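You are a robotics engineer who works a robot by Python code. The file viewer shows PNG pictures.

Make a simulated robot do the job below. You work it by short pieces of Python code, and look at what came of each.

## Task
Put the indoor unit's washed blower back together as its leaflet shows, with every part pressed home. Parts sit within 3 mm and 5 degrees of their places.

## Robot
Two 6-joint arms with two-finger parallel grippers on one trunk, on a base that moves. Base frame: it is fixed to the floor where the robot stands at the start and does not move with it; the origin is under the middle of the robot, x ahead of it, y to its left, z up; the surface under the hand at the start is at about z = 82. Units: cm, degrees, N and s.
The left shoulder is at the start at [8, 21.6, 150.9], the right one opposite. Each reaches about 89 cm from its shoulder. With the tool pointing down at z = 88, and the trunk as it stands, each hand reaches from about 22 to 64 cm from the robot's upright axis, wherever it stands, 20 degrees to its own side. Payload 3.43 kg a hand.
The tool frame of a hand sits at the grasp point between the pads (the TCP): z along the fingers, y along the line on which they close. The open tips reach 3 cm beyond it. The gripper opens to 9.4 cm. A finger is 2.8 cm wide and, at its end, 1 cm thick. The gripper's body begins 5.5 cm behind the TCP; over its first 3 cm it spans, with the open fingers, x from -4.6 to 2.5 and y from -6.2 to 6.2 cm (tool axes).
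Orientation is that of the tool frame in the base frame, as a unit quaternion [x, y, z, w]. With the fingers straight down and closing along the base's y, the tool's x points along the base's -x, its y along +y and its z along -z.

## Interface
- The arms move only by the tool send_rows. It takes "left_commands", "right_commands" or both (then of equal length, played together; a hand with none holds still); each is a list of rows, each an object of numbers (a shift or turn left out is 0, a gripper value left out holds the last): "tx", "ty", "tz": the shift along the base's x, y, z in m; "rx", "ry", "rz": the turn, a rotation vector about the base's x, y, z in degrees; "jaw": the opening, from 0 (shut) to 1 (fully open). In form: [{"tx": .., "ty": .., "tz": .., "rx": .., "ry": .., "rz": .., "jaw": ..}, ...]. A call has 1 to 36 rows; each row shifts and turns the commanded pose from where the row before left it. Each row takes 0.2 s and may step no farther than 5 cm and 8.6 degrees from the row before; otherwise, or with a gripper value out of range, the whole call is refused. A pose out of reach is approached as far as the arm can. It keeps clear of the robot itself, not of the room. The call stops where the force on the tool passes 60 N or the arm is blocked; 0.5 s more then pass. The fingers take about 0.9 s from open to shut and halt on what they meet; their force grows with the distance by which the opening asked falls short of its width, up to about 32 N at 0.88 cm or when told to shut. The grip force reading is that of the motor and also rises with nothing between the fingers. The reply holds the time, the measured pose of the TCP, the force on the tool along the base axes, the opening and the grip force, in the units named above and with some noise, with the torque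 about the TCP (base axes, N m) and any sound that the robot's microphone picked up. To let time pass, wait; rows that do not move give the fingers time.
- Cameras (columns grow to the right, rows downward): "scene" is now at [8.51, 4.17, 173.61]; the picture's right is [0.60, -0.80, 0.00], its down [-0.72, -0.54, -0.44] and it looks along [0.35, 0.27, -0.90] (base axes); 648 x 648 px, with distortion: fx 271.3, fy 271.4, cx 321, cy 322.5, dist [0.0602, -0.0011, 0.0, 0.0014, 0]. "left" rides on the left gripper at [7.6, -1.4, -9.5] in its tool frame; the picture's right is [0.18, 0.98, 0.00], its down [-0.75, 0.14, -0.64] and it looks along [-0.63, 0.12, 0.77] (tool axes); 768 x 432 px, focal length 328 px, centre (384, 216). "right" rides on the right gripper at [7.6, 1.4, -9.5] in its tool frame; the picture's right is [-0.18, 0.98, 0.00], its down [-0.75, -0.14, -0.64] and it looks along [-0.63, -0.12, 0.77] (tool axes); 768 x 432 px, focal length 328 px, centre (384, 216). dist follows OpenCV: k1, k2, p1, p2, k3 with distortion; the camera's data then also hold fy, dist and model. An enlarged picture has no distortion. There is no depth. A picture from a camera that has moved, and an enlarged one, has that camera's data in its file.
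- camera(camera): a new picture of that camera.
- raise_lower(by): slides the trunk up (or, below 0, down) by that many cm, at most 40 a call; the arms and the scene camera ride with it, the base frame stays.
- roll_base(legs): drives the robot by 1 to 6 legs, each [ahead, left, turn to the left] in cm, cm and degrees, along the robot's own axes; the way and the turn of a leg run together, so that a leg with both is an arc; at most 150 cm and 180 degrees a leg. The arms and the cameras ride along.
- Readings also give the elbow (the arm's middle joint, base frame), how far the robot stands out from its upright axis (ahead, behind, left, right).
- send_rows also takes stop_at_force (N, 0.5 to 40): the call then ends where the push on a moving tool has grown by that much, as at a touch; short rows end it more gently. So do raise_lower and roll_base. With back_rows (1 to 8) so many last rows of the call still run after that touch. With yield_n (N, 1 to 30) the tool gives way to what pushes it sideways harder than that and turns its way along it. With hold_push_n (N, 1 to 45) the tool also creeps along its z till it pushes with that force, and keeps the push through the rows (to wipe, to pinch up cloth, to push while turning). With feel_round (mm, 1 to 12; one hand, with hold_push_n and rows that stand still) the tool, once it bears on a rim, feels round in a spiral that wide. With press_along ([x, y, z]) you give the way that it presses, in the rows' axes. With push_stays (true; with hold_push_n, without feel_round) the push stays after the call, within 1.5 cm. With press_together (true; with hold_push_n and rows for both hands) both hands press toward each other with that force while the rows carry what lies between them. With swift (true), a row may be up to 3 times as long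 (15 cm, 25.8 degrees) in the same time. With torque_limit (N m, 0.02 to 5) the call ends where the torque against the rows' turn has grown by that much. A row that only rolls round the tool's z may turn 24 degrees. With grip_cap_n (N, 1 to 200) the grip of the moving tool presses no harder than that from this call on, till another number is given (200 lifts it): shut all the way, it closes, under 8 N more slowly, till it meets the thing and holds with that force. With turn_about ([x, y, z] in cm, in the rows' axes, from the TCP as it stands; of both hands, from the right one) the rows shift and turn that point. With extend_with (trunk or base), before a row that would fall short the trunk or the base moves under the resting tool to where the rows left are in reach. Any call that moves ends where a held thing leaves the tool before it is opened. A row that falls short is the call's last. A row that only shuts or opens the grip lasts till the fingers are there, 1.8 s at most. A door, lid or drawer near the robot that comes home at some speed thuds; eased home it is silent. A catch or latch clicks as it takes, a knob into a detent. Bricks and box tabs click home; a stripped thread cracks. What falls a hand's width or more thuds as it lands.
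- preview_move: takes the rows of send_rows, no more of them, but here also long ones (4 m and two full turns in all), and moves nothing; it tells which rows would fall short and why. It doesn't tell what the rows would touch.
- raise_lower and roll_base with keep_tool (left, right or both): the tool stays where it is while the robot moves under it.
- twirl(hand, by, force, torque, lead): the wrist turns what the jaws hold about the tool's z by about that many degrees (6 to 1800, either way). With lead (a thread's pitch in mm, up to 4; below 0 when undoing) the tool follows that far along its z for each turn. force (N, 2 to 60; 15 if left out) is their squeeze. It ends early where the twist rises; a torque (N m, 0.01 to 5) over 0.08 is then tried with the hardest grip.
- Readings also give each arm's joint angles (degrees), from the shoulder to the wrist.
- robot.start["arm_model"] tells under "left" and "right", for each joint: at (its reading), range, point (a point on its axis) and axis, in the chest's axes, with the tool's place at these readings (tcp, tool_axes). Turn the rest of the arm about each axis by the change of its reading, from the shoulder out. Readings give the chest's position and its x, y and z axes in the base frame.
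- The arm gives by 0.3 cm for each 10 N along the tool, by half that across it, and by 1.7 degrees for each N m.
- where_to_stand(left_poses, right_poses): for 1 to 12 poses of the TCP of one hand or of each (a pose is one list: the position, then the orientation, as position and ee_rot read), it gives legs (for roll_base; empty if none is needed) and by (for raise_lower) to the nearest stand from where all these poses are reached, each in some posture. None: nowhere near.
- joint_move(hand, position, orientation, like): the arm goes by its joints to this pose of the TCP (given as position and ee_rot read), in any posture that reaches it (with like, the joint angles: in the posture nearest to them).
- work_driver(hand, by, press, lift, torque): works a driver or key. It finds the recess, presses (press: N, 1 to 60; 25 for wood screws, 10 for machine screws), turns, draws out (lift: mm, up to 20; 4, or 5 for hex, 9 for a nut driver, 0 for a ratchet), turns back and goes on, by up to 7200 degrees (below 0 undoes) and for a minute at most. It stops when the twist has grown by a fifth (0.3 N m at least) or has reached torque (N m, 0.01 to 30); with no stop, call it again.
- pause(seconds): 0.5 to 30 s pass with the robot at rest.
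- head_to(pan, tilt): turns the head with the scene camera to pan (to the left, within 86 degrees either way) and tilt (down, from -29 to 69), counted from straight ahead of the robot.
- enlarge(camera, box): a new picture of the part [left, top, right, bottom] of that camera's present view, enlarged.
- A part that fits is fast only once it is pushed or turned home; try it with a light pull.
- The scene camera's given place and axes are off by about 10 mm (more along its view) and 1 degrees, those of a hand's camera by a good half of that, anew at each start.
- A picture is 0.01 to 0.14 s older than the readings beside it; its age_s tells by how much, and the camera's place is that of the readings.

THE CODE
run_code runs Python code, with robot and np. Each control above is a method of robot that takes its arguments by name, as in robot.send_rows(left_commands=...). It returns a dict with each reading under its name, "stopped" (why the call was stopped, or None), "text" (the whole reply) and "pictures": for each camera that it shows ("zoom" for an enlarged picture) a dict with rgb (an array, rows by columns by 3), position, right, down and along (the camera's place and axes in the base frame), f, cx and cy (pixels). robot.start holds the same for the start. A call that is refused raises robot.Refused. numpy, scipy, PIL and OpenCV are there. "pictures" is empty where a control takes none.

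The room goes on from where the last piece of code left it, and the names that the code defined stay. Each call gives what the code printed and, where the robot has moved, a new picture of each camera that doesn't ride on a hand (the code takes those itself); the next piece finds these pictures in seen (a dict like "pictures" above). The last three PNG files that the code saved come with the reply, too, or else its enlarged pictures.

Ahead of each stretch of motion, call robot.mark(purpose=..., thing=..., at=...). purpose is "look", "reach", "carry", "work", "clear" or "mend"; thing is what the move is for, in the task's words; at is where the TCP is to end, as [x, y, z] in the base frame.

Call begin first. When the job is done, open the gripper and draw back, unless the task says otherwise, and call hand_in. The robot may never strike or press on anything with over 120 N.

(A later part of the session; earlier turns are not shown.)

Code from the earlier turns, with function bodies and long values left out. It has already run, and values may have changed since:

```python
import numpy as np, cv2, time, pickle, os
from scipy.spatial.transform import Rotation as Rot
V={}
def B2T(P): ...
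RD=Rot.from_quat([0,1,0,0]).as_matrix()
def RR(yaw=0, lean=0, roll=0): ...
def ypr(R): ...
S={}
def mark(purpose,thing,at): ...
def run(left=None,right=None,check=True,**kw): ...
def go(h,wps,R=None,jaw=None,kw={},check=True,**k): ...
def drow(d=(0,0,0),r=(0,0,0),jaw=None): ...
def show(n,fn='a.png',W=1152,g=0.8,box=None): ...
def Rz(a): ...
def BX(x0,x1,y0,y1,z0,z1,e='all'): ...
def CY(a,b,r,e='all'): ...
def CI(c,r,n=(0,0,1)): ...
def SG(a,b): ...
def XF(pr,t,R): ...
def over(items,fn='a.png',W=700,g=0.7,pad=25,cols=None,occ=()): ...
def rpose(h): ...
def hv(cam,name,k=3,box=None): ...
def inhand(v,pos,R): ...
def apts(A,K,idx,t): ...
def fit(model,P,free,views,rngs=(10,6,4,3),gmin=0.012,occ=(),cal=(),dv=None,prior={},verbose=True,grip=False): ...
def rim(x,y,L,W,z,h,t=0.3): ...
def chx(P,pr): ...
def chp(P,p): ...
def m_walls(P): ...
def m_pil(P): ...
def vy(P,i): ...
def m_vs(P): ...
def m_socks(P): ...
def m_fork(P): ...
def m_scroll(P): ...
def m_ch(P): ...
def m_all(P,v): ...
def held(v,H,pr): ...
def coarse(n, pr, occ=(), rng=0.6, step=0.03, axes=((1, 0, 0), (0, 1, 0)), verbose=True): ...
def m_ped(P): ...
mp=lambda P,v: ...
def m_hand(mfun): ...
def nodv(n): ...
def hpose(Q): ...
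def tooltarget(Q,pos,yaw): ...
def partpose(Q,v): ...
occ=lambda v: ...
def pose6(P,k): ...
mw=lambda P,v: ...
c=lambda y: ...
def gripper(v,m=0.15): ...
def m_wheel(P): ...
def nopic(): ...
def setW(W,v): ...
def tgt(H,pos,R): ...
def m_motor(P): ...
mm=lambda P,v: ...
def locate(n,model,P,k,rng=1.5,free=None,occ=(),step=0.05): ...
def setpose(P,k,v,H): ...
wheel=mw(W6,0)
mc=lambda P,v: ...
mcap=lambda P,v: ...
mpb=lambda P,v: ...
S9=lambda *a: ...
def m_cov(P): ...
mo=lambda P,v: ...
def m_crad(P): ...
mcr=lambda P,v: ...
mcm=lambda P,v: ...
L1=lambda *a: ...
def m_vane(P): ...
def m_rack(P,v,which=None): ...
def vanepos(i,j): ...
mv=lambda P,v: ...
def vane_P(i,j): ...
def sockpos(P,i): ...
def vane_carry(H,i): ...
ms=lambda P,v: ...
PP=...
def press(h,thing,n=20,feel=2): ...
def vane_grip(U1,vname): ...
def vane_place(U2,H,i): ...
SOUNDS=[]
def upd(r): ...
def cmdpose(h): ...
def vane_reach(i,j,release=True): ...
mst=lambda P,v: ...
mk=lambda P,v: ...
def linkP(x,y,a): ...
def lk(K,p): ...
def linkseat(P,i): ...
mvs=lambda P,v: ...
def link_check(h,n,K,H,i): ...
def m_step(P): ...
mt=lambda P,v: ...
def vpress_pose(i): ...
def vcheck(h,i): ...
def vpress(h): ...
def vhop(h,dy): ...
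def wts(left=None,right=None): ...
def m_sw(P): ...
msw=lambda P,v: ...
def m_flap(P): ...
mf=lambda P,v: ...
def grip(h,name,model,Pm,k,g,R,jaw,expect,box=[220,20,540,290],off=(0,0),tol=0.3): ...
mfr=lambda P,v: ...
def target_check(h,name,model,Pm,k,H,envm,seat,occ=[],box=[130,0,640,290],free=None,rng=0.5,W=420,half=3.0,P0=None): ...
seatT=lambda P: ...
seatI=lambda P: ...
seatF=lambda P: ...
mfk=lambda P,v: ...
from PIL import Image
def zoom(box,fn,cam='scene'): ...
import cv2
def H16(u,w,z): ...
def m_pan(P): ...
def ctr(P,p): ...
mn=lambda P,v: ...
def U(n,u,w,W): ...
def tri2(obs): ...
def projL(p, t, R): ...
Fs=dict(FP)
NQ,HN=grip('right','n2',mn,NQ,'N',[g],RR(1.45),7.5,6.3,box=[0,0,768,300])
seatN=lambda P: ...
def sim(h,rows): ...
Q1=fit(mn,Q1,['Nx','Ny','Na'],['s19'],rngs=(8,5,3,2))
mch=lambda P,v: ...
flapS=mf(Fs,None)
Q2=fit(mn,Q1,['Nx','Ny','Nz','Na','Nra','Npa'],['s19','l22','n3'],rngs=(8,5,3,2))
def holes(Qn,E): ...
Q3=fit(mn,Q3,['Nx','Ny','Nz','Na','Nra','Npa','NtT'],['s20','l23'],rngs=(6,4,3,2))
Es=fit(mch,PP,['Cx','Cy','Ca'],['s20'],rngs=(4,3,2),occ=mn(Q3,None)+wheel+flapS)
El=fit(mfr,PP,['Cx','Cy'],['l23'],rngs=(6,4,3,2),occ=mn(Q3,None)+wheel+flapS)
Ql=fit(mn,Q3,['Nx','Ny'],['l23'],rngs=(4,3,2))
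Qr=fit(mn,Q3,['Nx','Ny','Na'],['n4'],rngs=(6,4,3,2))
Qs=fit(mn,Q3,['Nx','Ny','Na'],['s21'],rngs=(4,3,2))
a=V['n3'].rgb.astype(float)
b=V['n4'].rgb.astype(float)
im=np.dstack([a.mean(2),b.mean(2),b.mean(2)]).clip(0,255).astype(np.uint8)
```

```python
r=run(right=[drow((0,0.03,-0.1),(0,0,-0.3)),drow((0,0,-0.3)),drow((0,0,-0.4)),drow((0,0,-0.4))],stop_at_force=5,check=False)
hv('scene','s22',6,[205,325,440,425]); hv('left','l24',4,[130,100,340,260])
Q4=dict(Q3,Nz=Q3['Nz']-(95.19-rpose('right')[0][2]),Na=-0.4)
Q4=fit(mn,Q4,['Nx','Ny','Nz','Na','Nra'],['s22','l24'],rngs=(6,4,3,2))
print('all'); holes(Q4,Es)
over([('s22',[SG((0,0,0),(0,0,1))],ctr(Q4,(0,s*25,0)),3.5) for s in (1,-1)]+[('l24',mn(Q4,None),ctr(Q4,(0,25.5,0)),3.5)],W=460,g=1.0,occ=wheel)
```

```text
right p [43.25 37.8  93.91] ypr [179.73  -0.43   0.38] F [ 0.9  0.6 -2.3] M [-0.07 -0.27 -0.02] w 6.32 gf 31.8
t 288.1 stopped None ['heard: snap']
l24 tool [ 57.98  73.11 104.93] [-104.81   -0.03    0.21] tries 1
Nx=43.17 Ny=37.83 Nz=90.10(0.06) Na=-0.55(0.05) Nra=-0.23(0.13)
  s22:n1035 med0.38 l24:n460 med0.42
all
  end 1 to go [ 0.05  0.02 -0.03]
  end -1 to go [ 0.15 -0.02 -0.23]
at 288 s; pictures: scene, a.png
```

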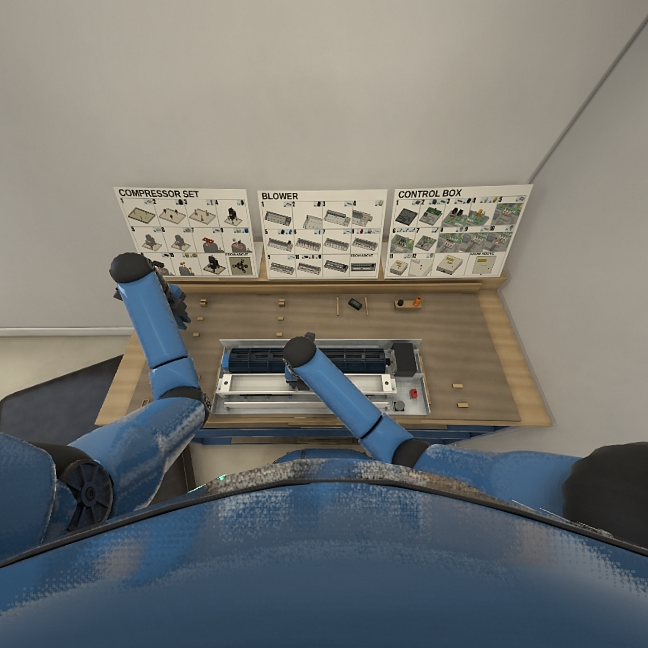

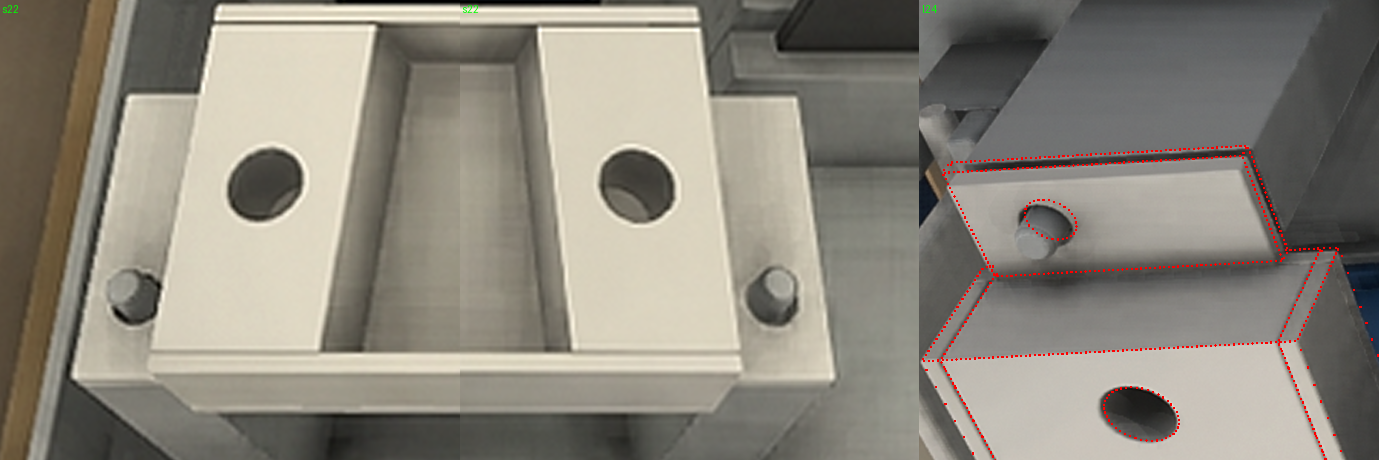

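```python
p=rpose('right')[0]; mark('work','drain pan',p-[0,0,0.2])
n0=len(SOUNDS)
r=run(right=[drow()]*6,hold_push_n=15,check=False)
F=B2T(S['right_force']); print(F)
mark('clear','drain pan',p)
r=run(right=[drow((F[0]*0.015,F[1]*0.015,F[2]*0.028)),drow(jaw=7.3),drow()],check=False)
print(SOUNDS[n0:])
hv('scene','s23',6,[205,280,440,425]); hv('left','l25',4,[130,100,340,260])
Q5=fit(mn,dict(Q4,Nz=89.98,Nra=0,Npa=0),['Nx','Ny','Na'],['s23'],rngs=(6,4,3,2)); holes(Q5,Es)
Q5b=fit(mn,Q5,['Nx','Ny','Nz','Na','Nra'],['s23','l25'],rngs=(4,3,2)); holes(Q5b,Es)
show('s23',W=1410,g=0.9)
```

```text
right p [43.27 37.81 93.88] ypr [179.84  -0.64   0.52] F [-0.3 -2.  14.9] M [ 0.13 -0.14  0.03] w 6.32 gf 32.2
t 289.5 stopped None []
[-0.27  -1.984 14.9  ]
right p [43.19 37.73 93.78] ypr [179.84  -0.64   0.52] F [-0.2  0.1  0.8] M [ 0.03 -0.04  0.  ] w 7.37 gf 0.0
t 290.6 stopped None []
[]
l25 tool [ 57.99  73.11 104.95] [-104.81   -0.03    0.21] tries 1
Nx=43.20 Ny=37.85 Na=-0.49(0.05)
  s23:n1054 med0.37
  end 1 to go [ 0.04  0.   -0.  ]
  end -1 to go [ 0.09 -0.04 -0.  ]
Nx=43.21 Ny=37.86 Nz=89.98(0.06) Na=-0.53(0.05) Nra=-0.21(0.13)
  s23:n1039 med0.35 l25:n441 med0.61
  end 1 to go [ 0.02 -0.01  0.09]
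  end -1 to go [ 0.1  -0.05 -0.1 ]
at 291 s; pictures: scene, a.png
```

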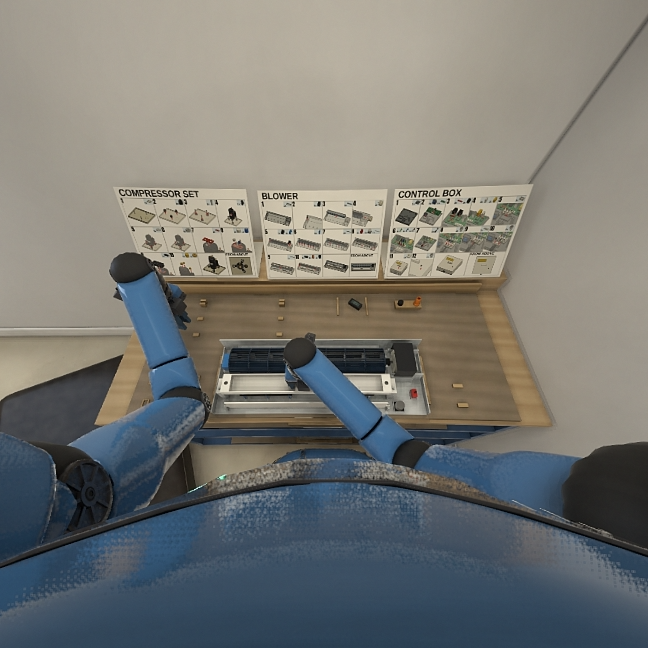

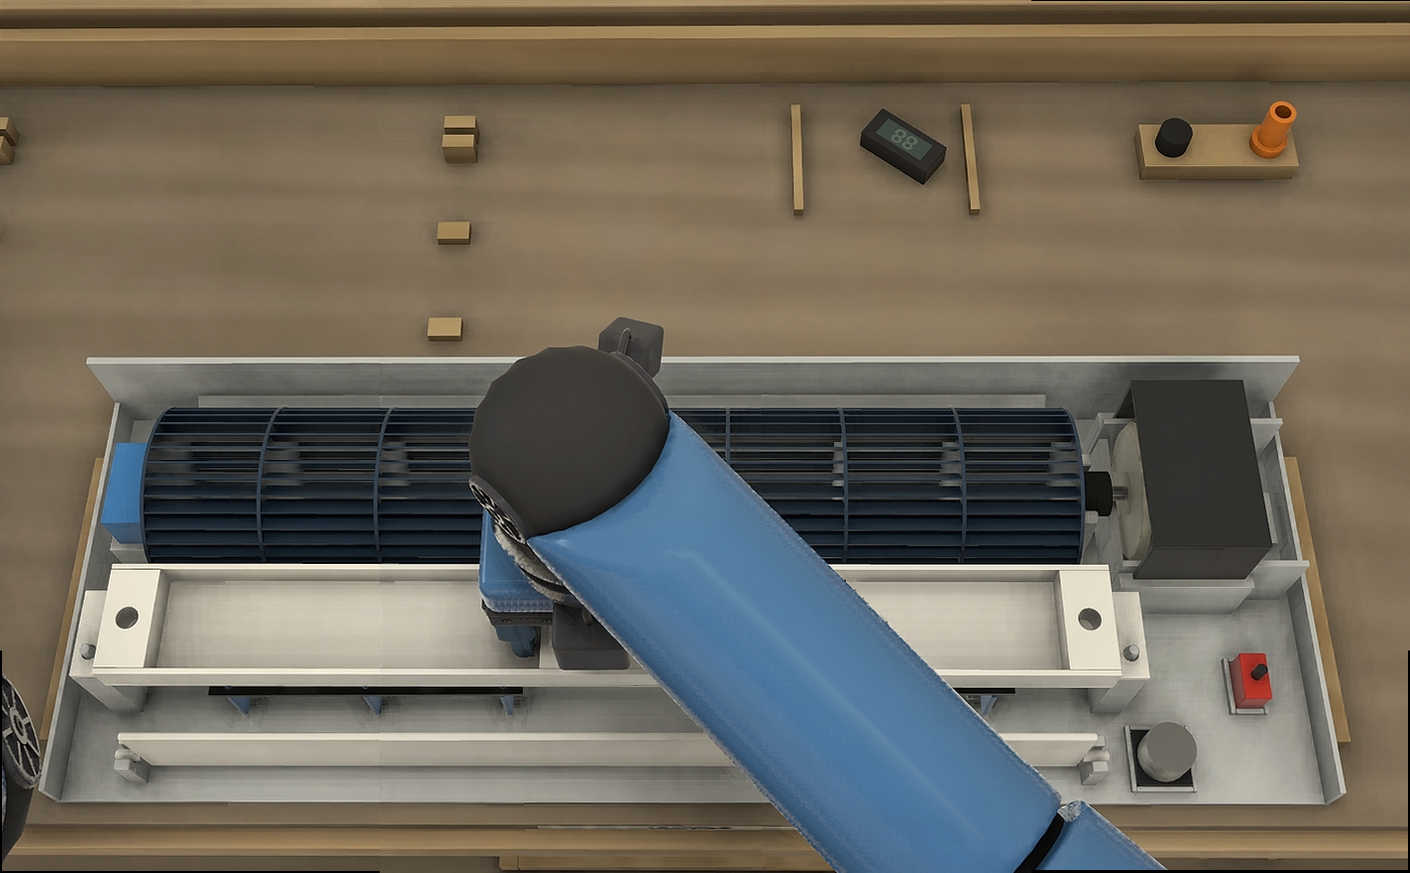

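```python
PAN=dict(Q5)
nul=[SG((0,0,0),(0,0,0.01))]
over([(n,nul,[77,20.5,83.8],3.6) for n in ['s23','s1','r24','p1','n1','r25']],W=460,g=0.55,cols=3)
over([(n,nul,[76,0.5,85.3],5.2) for n in ['s23','s1','p0','p1','i1','r0']],W=460,g=0.6,cols=3,fn='b.png')
z=zoom([292,252,326,274],'c.png')
im=Image.open('c.png'); im=im.resize((1100,1100),Image.BICUBIC); im.save('c.png')
```

```text
Traceback (most recent call last):
  File "code151", line 3, in <module>
    over([(n,nul,[77,20.5,83.8],3.6) for n in ['s23','s1','r24','p1','n1','r25']],W=460,g=0.55,cols=3)
    ~~~~^^^^^^^^^^^^^^^^^^^^^^^^^^^^^^^^^^^^^^^^^^^^^^^^^^^^^^^^^^^^^^^^^^^^^^^^^^^^^^^^^^^^^^^^^^^^^^
AttributeError: 'dict' object has no attribute 'append'
at 291 s; pictures: none, as the robot has not moved
```

```python
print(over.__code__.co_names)
PANP=dict(Q5); PAN=[]
over([(n,nul,[77,20.5,83.8],3.6) for n in ['s23','s1','r24','p1','n1','r25']],W=460,g=0.55,cols=3)
over([(n,nul,[76,0.5,85.3],5.2) for n in ['s23','s1','p0','p1','i1','r0']],W=460,g=0.6,cols=3,fn='b.png')
z=zoom([292,252,326,274],'c.png')
im=Image.open('c.png'); im=im.resize((1100,1100),Image.BICUBIC); im.save('c.png')
```

```text
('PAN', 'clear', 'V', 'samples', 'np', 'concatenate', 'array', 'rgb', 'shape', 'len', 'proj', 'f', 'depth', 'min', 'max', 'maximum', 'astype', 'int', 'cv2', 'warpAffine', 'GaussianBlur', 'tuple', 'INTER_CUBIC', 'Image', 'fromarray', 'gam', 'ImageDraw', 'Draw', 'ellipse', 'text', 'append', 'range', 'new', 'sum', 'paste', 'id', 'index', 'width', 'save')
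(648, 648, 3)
at 291 s; pictures: a.png, b.png, c.png
```

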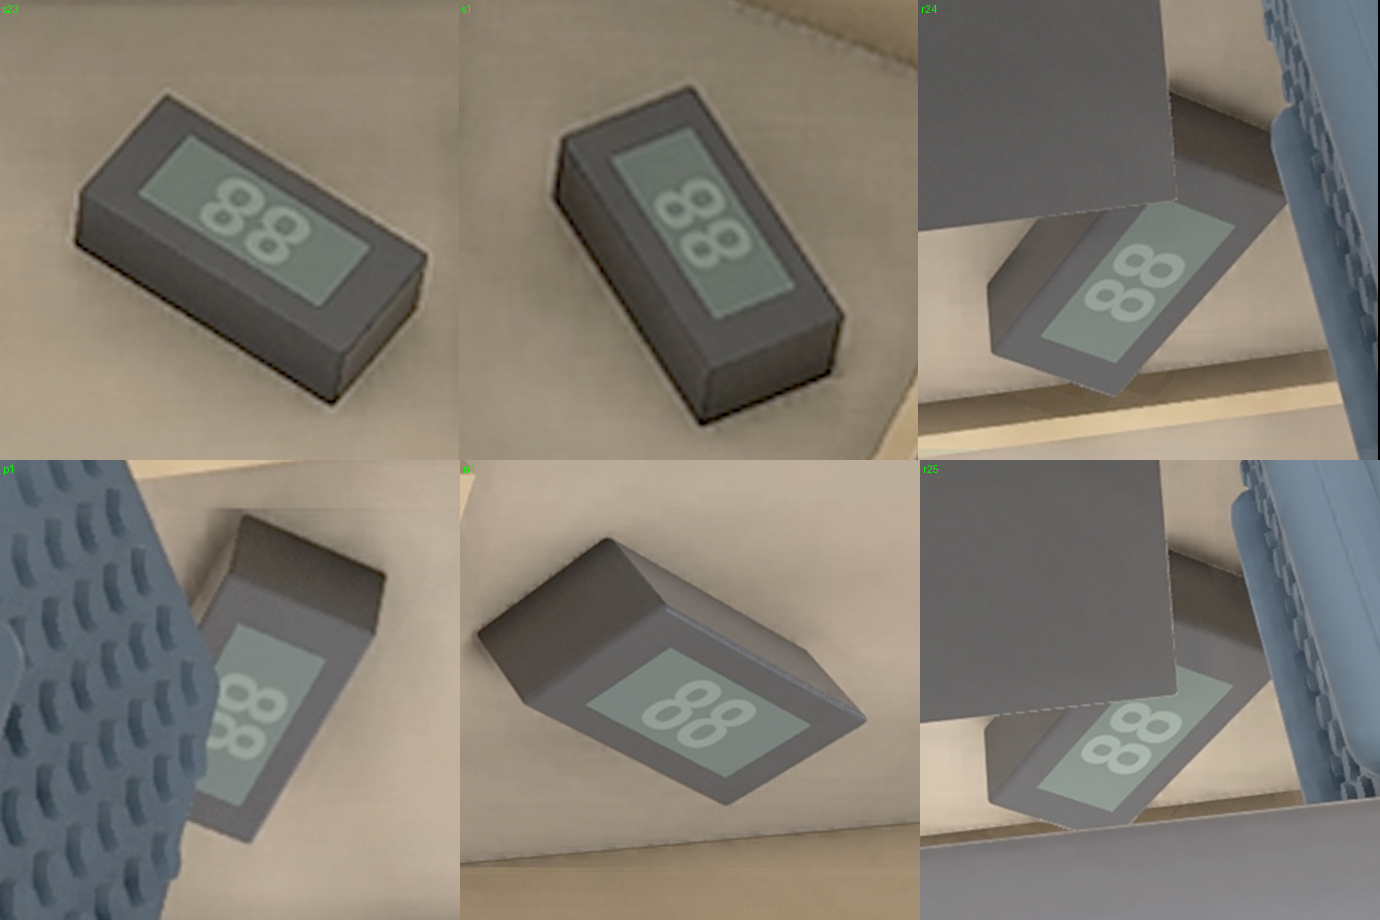

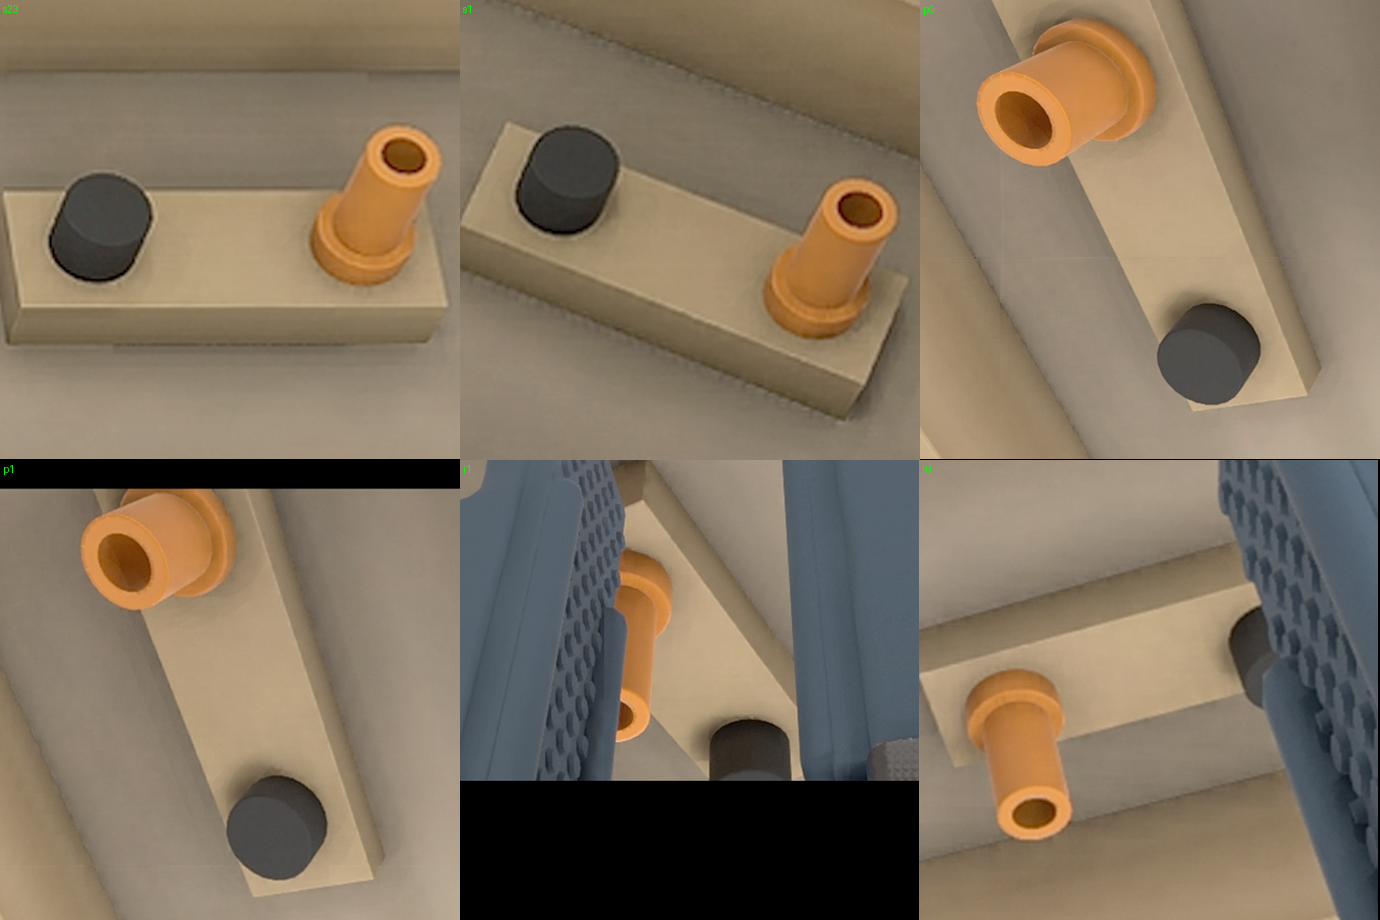

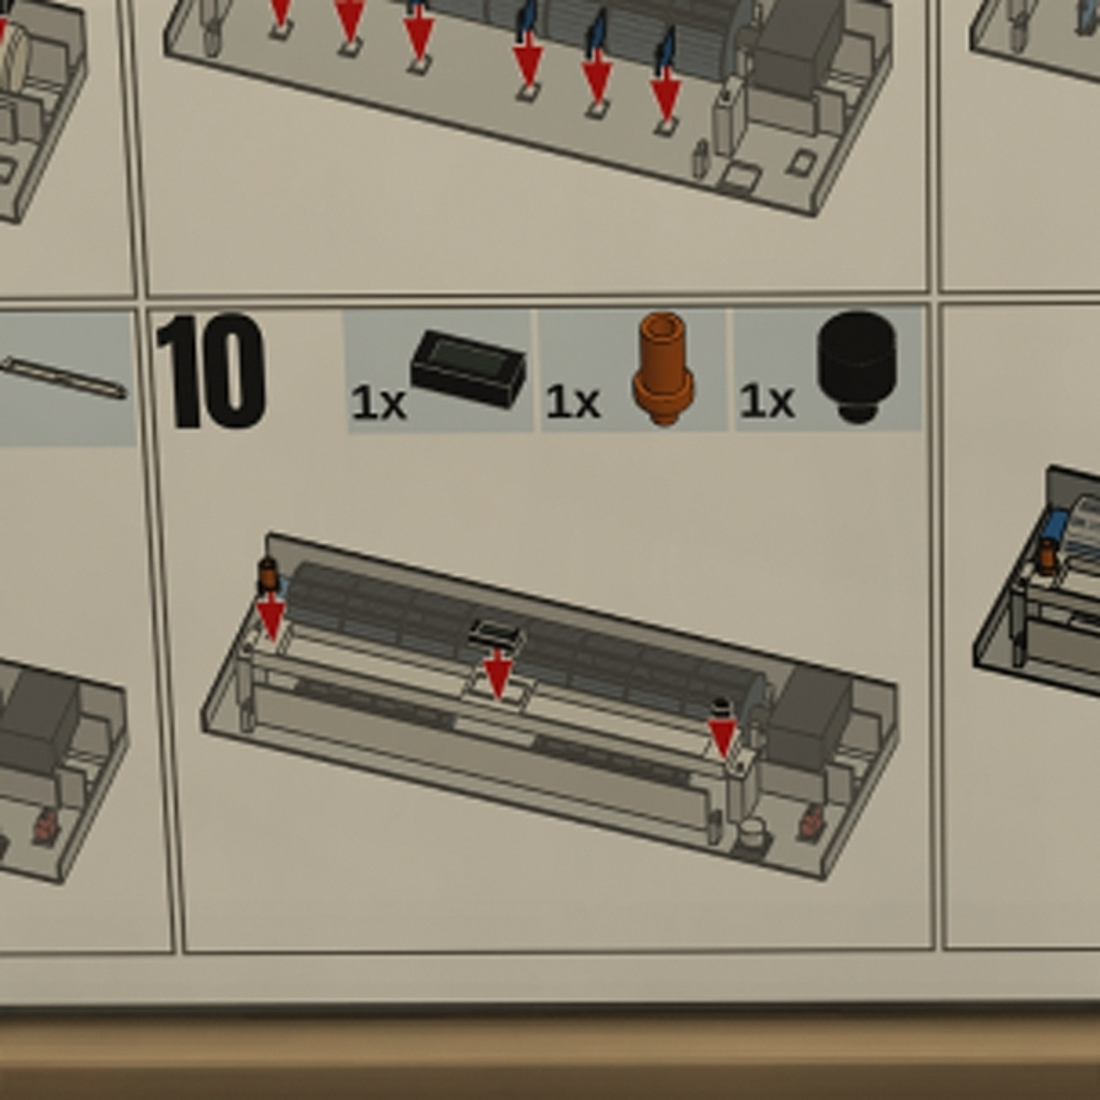

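```python
DP=dict(DL=5.0,DW=2.4,DH=1.5,DwL=3.5,DwW=1.4,Dx=77,Dy=20.3,Dz=83.02,Da=-36,Dpa=0,Dra=0)
def m_disp(P):
    a,b,z=P['DwW']/2,P['DwL']/2,P['DH']+0.005
    return [BX(-P['DW']/2,P['DW']/2,-P['DL']/2,P['DL']/2,0,P['DH'])]+[SG((s*a,-b,z),(s*a,b,z)) for s in (-1,1)]+[SG((-a,s*b,z),(a,s*b,z)) for s in (-1,1)]
md=lambda P,v: XF(m_disp(P),*pose6(P,'D'))
DP=locate('s23',md,DP,'D',rng=0.8)
DP=fit(md,DP,['Dx','Dy','Da','DL','DW','DH','DwL','DwW'],['s23','s1','s3','n1','n2','p1'],rngs=(8,5,3,2))
GP=dict(Gr=1.0,GH=1.4,Gs=0.47,GsL=1.0,Gx=76.06,Gy=3.5,Gz=84.3,Ga=0,Gpa=0,Gra=0)
m_plug=lambda P,stem=False: [CY((0,0,0),(0,0,P['GH']),P['Gr'])]+([CY((0,0,-P['GsL']),(0,0,0),P['Gs'])] if stem else [])
OP=dict(OR=1.1,Oh=0.6,Or=0.8,Oi=0.5,OH=3.8,Os=0.47,OsL=1.0,Ox=75.98,Oy=-2.5,Oz=84.3,Oa=0,Opa=0,Ora=0)
m_spout=lambda P,stem=False: [CY((0,0,0),(0,0,P['Oh']),P['OR']),CY((0,0,P['Oh']),(0,0,P['OH']),P['Or']),CI((0,0,P['OH']+0.005),P['Oi'])]+([CY((0,0,-P['OsL']),(0,0,0),P['Os'])] if stem else [])
mg=lambda P,v: XF(m_plug(P),*pose6(P,'G')); mo=lambda P,v: XF(m_spout(P),*pose6(P,'O'))
HP=dict(GP,**OP); HP.update(hx0=74.6,hx1=77.4,hy0=-4,hy1=5.5,hz=84.3)
def mh(P,v):
    P=dict(P,Gz=P['hz'],Oz=P['hz']); return mg(P,v)+mo(P,v)+[BX(P['hx0'],P['hx1'],P['hy0'],P['hy1'],83.02,P['hz'])]
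HP=fit(mh,HP,['Gx','Gy','Gr','GH','Ox','Oy','OR','Oh','Or','Oi','OH','hx0','hx1','hy0','hy1','hz'],['s23','s1','s3','p0','p1','r0'],rngs=(8,5,3,2))
over([(n,md(DP,None),[77,20.5,83.8],3.6) for n in ['s23','s1','n1']]+[(n,mh(HP,None),[76,0.5,85.3],5.2) for n in ['s23','p0','r0']],W=460,g=0.55,cols=3)
def rect(n,P,k,z,a,b,ppc=110):
    t,R=pose6(P,k); xs=np.arange(a,-a,-1/ppc); ys=np.arange(b,-b,-1/ppc); X,Y=np.meshgrid(xs,ys,indexing='ij')
    pts=np.array(t)+np.stack([X,Y,0*X+z],-1).reshape(-1,3)@R.T; uv=V[n].proj(pts).reshape(*X.shape,2).astype(np.float32)
    return cv2.remap(V[n].rgb,uv[...,0],uv[...,1],cv2.INTER_CUBIC)
ims=[rect(n,DP,'D',DP['DH'],1.3,2.6) for n in ['s23','n1','r24','r25']]
im=np.vstack([np.hstack(ims[:2]),np.hstack(ims[2:])]); Image.fromarray((255*(im/255.)**0.55).astype(np.uint8)).save('b.png')
```

```text
coarse s23 [-0.3  -0.05 -0.  ] peak/median 1.88
Dx=76.67(0.05) Dy=20.22(0.05) Da=-38.46(1.66)
  s23:n95 med0.18
Dx=76.64 Dy=20.15 Da=-40.93(0.20) DL=4.94(0.04) DW=2.45 DH=1.54 DwL=3.41(0.04) DwW=1.39(0.03)
  s23:n92 med0.50 s1:n84 med0.36 s3:n92 med0.35 n1:n172 med0.71 n2:n90 med0.63 p1:n52 med0.69
Gx=75.88 Gy=3.48 Gr=0.98 GH=1.52(0.05) Ox=75.81 Oy=-2.50 OR=1.07 Oh=0.41(0.05) Or=0.78 Oi=0.45 OH=3.62(0.04) hx0=74.34 hx1=77.39(0.03) hy0=-3.91 hy1=5.25 hz=84.69(0.03)
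  s23:n207 med0.40 s1:n202 med0.37 s3:n201 med0.39 p0:n497 med0.75 p1:n268 med0.90 r0:n196 med0.56
at 291 s; pictures: a.png, b.png
```

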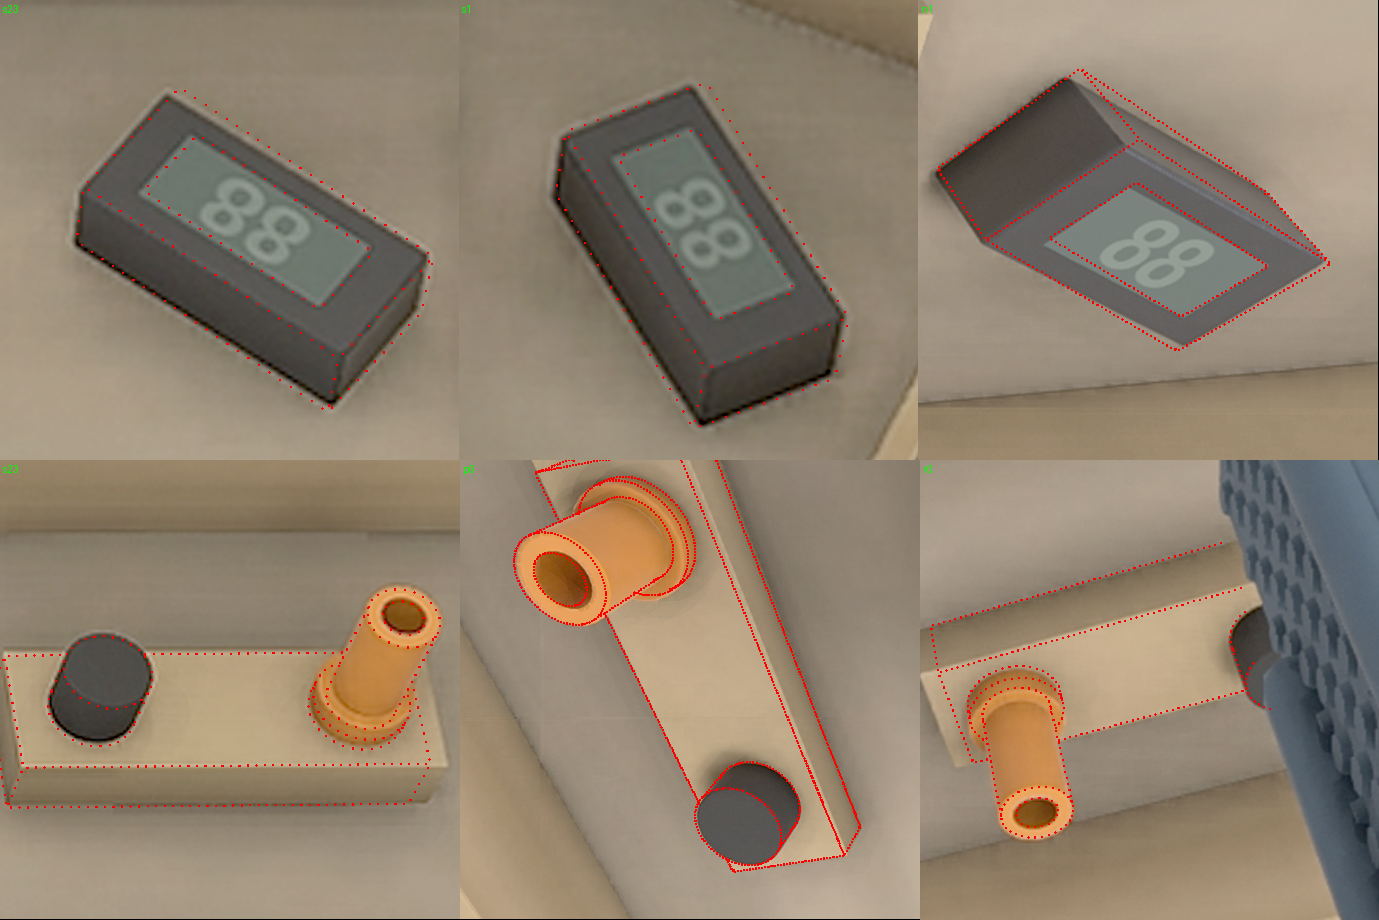

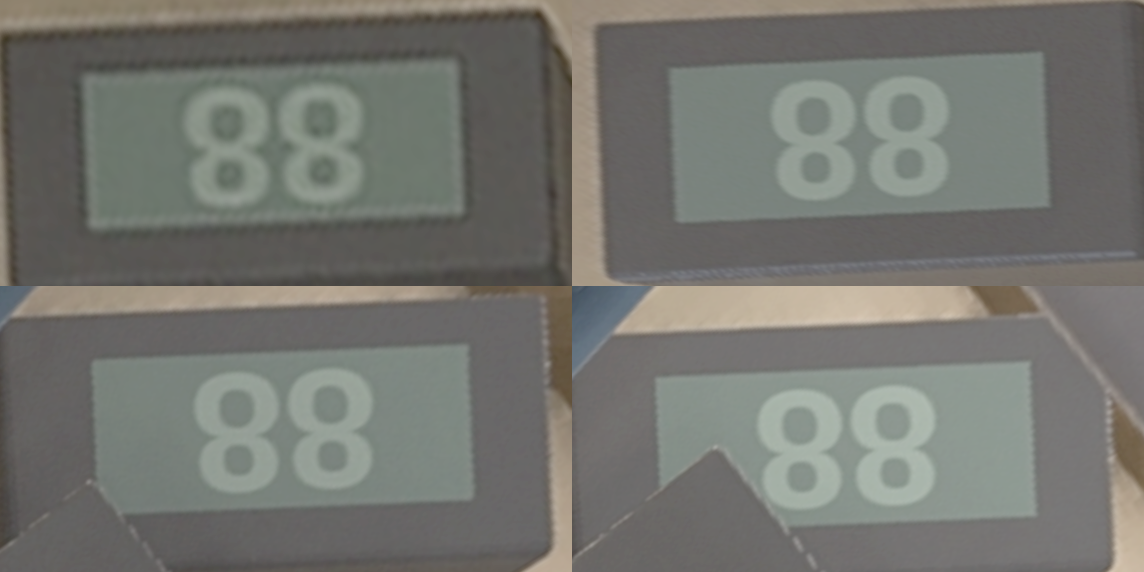

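```python
DP.update(Da=141.0,DW=2.4,DL=5.0,DH=1.5,DwL=3.5)
DP=fit(md,DP,['Dx','Dy','Da','DL','DW','DH','DwL','DwW'],['s23','s1','s3','n1','n2','p1'],rngs=(4,3,2))
p=rpose('right')[0]
mark('reach','display',[DP['Dx'],DP['Dy'],86.7])
go('right',[[p[0],p[1],100],[DP['Dx'],DP['Dy'],106]],RR(DP['Da']-90),3.8,rad=3,w=8.2,rspan=(0.15,1),jspan=(0.2,0.9))
upd(robot.raise_lower(by=-15))
print(rpose('right')[0],rpose('left')[0])
hv('right','d1',3,[150,0,620,300])
DQ=locate('d1',md,DP,'D',rng=0.8)
over([('d1',md(DQ,None))],W=700,g=0.6,pad=120)
```

```text
Dx=76.69 Dy=20.15 Da=141.25(0.24) DL=5.03(0.04) DW=2.36 DH=1.52 DwL=3.41(0.04) DwW=1.40(0.03)
  s23:n95 med0.57 s1:n84 med0.58 s3:n93 med0.46 n1:n223 med0.57 n2:n47 med0.36 p1:n45 med0.62
right p [ 76.87  20.3  106.08] ypr [51.41  0.08 -0.31] F [ 0.4 -1.1  0.2] M [ 0.03 -0.02  0.02] w 3.83 gf 0.0
t 295.8 stopped None []
[76.752 20.288 91.2  ] [57.849 73.126 90.17 ]
d1 tool [76.81 20.33 91.1 ] [51.37  0.05 -0.36] tries 1
coarse d1 [0.  0.2 0. ] peak/median 3.15
Dx=76.70 Dy=20.36 Da=141.49(0.22)
  d1:n341 med0.63
at 298 s; pictures: scene, a.png
```

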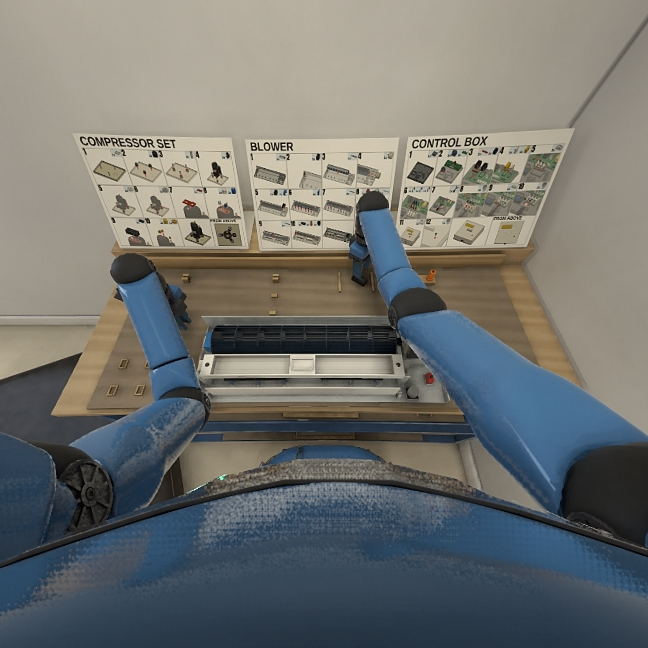

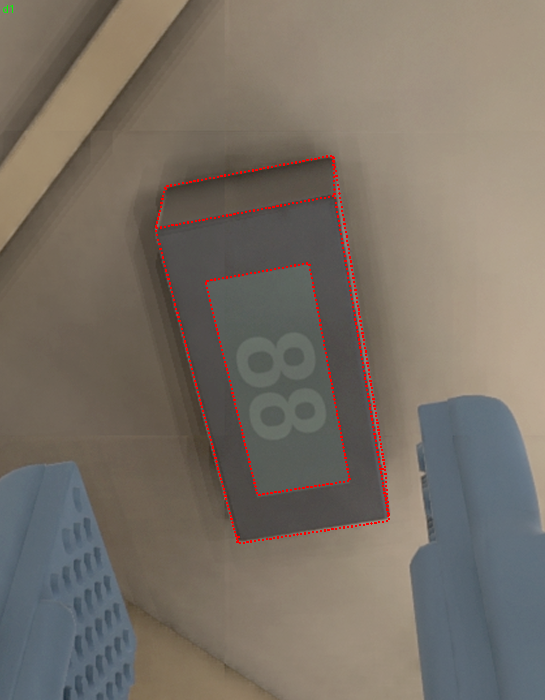

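```python
g=np.array([DQ['Dx'],DQ['Dy'],86.7])
DQ,HD=grip('right','d2',md,DQ,'D',[g],RR(DQ['Da']-90),3.8,2.38)
print(S['right_width'])
```

```text
right p [76.51 20.19 86.63] ypr [51.25  0.04  0.51] F [ 0.1 -0.2 -0.4] M [0.02 0.02 0.01] w 3.83 gf 0.0
t 299.8 stopped None []
d2 tool [76.69 20.28 86.58] [51.38  0.12  0.4 ] tries 1
coarse d2 [-0.05 -0.1  -0.  ] peak/median 2.89
Dx=76.67 Dy=20.29 Da=141.47(0.18)
  d2:n391 med1.00
part in tool [ 0.01 -0.    3.56]
right p [76.55 20.19 86.68] ypr [51.25  0.04  0.51] F [ 0.2 -0.   0.3] M [ 0.01 -0.   -0.04] w 2.33 gf 32.2
t 300.7 stopped None []
d2 tool [76.72 20.29 86.63] [51.39  0.13  0.42] tries 1
coarse d2 [0.05 0.02 0.  ] peak/median 2.14
Dx=76.74 Dy=20.31 Da=140.46(0.24)
  d2:n279 med0.67
in hand [-0.03 -0.03  3.61] [89.07  0.42  0.12]
2.33
at 301 s; pictures: scene, a.png
```

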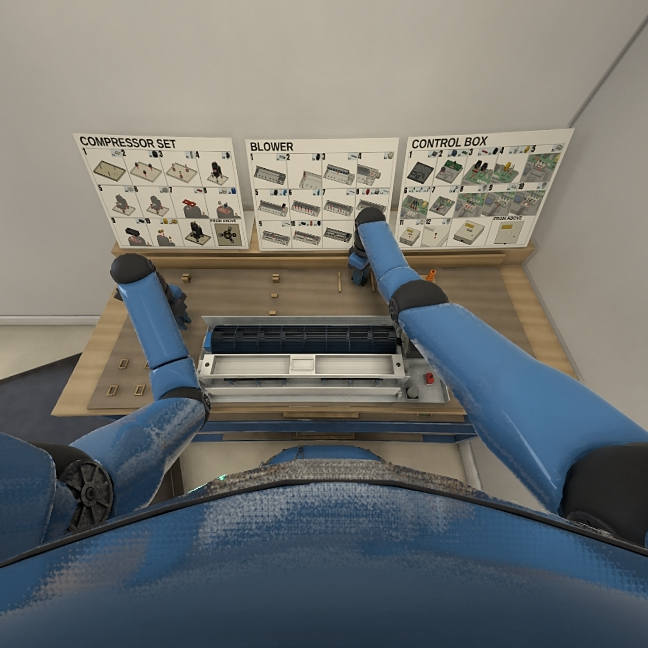

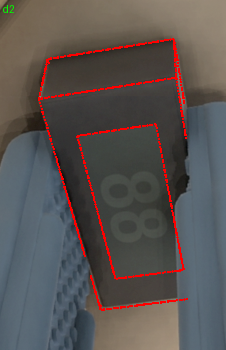

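```python
def m_dtop(P):
    a,b,z=P['DwW']/2,P['DwL']/2,P['DH']+0.005; A_,B_=P['DW']/2,P['DL']/2
    return [SG((s*a,-b,z),(s*a,b,z)) for s in (-1,1)]+[SG((-a,s*b,z),(a,s*b,z)) for s in (-1,1)]+[SG((-A_*.8,s*B_,z),(A_*.8,s*B_,z)) for s in (-1,1)]
mdt=lambda P,v: XF(m_dtop(P),*pose6(P,'D'))
for n in ('d1','d2'):
    q=fit(mdt,DQ,['Dx','Dy','Da'],[n],rngs=(8,5,3))
DQ=q; HD=inhand(V['d2'],*pose6(DQ,'D')); print(HD[0].round(2),Rot.from_matrix(RD@HD[1]).as_euler('ZYX',degrees=True).round(2))
hv('scene','s24',6,[190,310,460,410])
PANQ=fit(mn,PANP,['Nx','Ny','Na'],['s24'],rngs=(6,4,3,2))
Es=fit(mch,PP,['Cx','Cy','Ca'],['s24'],rngs=(6,4,3,2),occ=mn(PANQ,None)+wheel+flapS); holes(PANQ,Es)
sD=ctr(PANP,(0,0,PANP['NH'])); tD,RDs=tgt(HD,sD,Rz(PANP['Na'])); print(sD,tD,ypr(RDs))
mark('carry','display',tD)
upd(robot.raise_lower(by=13))
p=rpose('right')[0]
go('right',[[52,33,100],[tD[0],tD[1],99.3],[tD[0],tD[1],tD[2]+1.5]],RDs,None,rad=3,w=8.2,rspan=(0,0.9))
hv('right','d3',3,[130,0,640,290])
Qd=setpose(DQ,'D',V['d3'],HD)
over([('d3',md(Qd,None)+mn(PANP,None),sD+[0,0,1],5)],W=800,g=0.8)
```

```text
Dx=76.70 Dy=20.35 Da=141.50(0.57)
  d1:n137 med0.67
Dx=76.75 Dy=20.31 Da=140.71(0.52)
  d2:n143 med0.42
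[-0.04 -0.04  3.61] [89.32  0.42  0.12]
Nx=43.21 Ny=37.84 Na=-0.50(0.04)
  s24:n1458 med0.37
Cx=-0.02 Cy=0.09 Ca=-0.44
  s24:n1924 med0.34
  end 1 to go [ 0.03  0.01 -0.  ]
  end -1 to go [ 0.09 -0.03 -0.  ]
[43.205 37.846 92.241] [43.216 37.89  95.849] [-89.808   0.13    0.42 ]
right p [43.22 37.93 97.51] ypr [-89.57   0.18   0.15] F [-0.5 -0.8 -0.1] M [-0.03 -0.03  0.02] w 2.33 gf 31.8
t 307.7 stopped None []
d3 tool [43.27 37.88 97.3 ] [-89.61   0.24   0.11] tries 1
pred [43.24 37.83 93.69] [-0.29  0.31 -0.12]
at 308 s; pictures: scene, a.png
```

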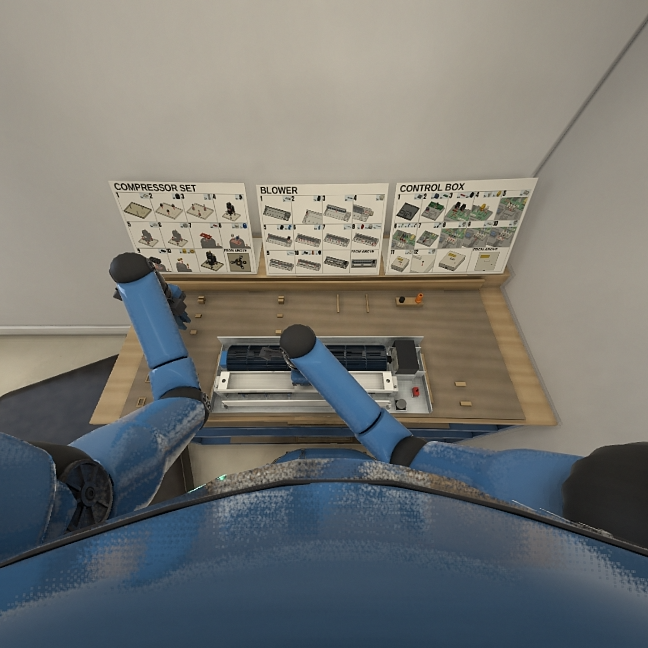

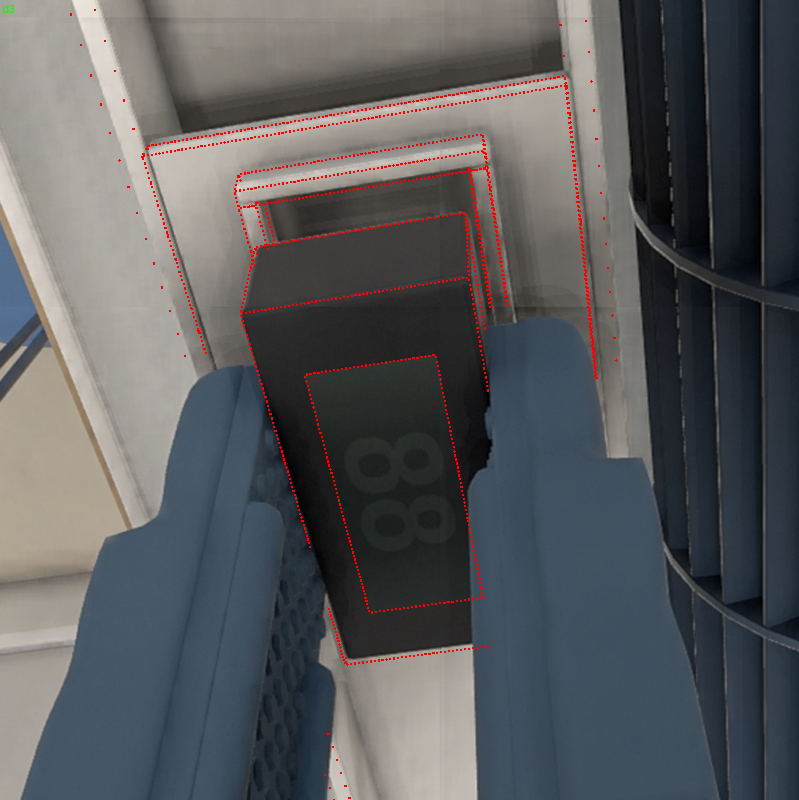

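```python
Qd=fit(md,Qd,['Dx','Dy'],['d3'],rngs=(5,3))
Pn=fit(mn,PANP,['Nx','Ny','Na'],['d3'],rngs=(6,4,3),occ=md(Qd,None))
d=ctr(Pn,(0,0,Pn['NH']))-[Qd['Dx'],Qd['Dy'],Qd['Dz']]; da=Pn['Na']-Qd['Da']; print(d.round(2),round(da,2))
assert np.abs(d[:2]).max()<0.3
n0=len(SOUNDS)
r=run(right=[drow((d[0],d[1],-0.6),(0,0,np.clip(da,-0.6,0.6))),drow((0,0,-0.4)),drow((0,0,-0.3)),drow((0,0,-0.25))],stop_at_force=5,check=False)
hv('right','d4',3,[130,0,640,290]); Qd=setpose(DQ,'D',V['d4'],HD)
over([('d4',md(Qd,None)+mn(PANP,None),sD+[0,0,1],4)],W=700,g=0.8)
```

```text
Dx=43.26 Dy=37.83
  d3:n248 med0.52
Nx=43.25 Ny=37.88 Na=-0.56(0.09)
  d3:n564 med1.03
[-0.01  0.04 -1.45] -0.27
right p [43.13 37.86 96.01] ypr [-90.05   0.34   0.13] F [ 1.  -0.5  1.6] M [0.03 0.07 0.01] w 2.33 gf 32.5
t 308.9 stopped None ['heard: snap']
d4 tool [43.25 37.92 95.78] [-90.12   0.29   0.17] tries 1
pred [43.22 37.86 92.18] [-0.8   0.25 -0.16]
at 309 s; pictures: scene, a.png
```

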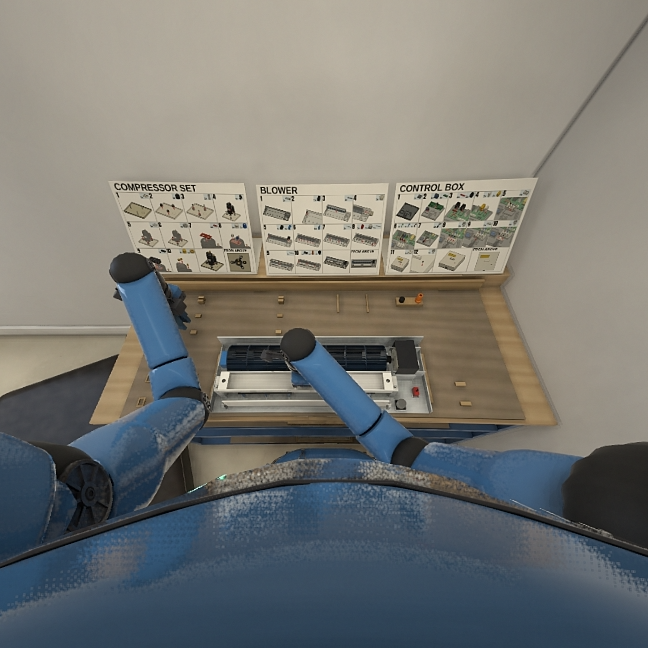

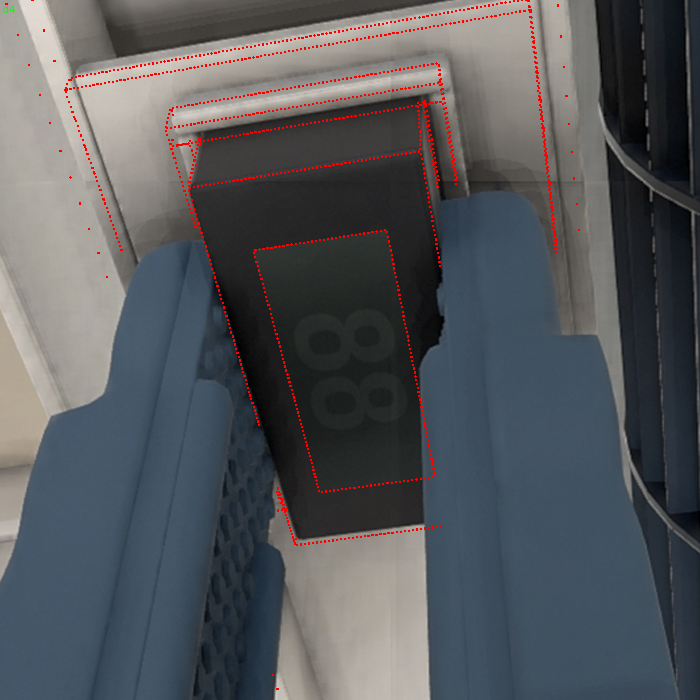

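```python
p=rpose('right')[0]; mark('work','display',p-[0,0,0.1])
n0=len(SOUNDS)
r=run(right=[drow()]*5,hold_push_n=12,check=False)
F=B2T(S['right_force'])
mark('clear','display',p)
r=run(right=[drow((F[0]*0.015,F[1]*0.015,F[2]*0.028)),drow(jaw=3.4),drow()],check=False)
print(SOUNDS[n0:]); assert not SOUNDS[n0:]
GP.update({k:HP[k] for k in ('Gx','Gy','Gr','GH')},Gz=HP['hz']); OP.update({k:HP[k] for k in ('Ox','Oy','OR','Oh','Or','Oi','OH')},Oz=HP['hz'])
p=rpose('right')[0]
mark('reach','plug',[GP['Gx'],GP['Gy'],88.0])
go('right',[[p[0],p[1],99.8],[GP['Gx'],GP['Gy'],101.5]],RR(-90),3.4,rad=2.5)
upd(robot.raise_lower(by=-9.5))
print(rpose('right')[0],SOUNDS[n0:])
hv('right','g1',3,[150,0,620,300])
GQ=fit(mg,GP,['Gx','Gy'],['g1'],rngs=(14,8,5,3))
hv('scene','s25',6,[190,310,460,410])
Ds=dict(DQ,Dx=sD[0],Dy=sD[1],Dz=sD[2],Da=PANP['Na'],Dpa=0,Dra=0)
over([('g1',mg(GQ,None)+mo(OP,None),[76,1.5,85.5],5),('s25',md(Ds,None),sD,4)],W=650,g=0.6)
```

```text
right p [43.17 37.84 96.02] ypr [-90.05   0.34   0.13] F [-0.8 -2.5 11.3] M [-0.12  0.07 -0.02] w 2.33 gf 32.2
t 310.2 stopped None []
right p [43.16 37.87 95.68] ypr [-90.21  -0.07   0.09] F [ 0.6 -0.4  0.3] M [-0.02 -0.03 -0.04] w 3.39 gf 0.1
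t 311.3 stopped None []
[]
right p [ 75.66   3.34 101.55] ypr [-90.21   0.18   0.15] F [ 0.5 -0.9  1.1] M [ 0.01 -0.   -0.04] w 3.39 gf 0.0
t 314.9 stopped None []
[75.663  3.379 92.18 ] []
g1 tool [75.55  3.29 91.99] [-90.1    0.16   0.33] tries 1
Gx=75.93 Gy=3.44
  g1:n109 med0.47
at 317 s; pictures: scene, a.png
```

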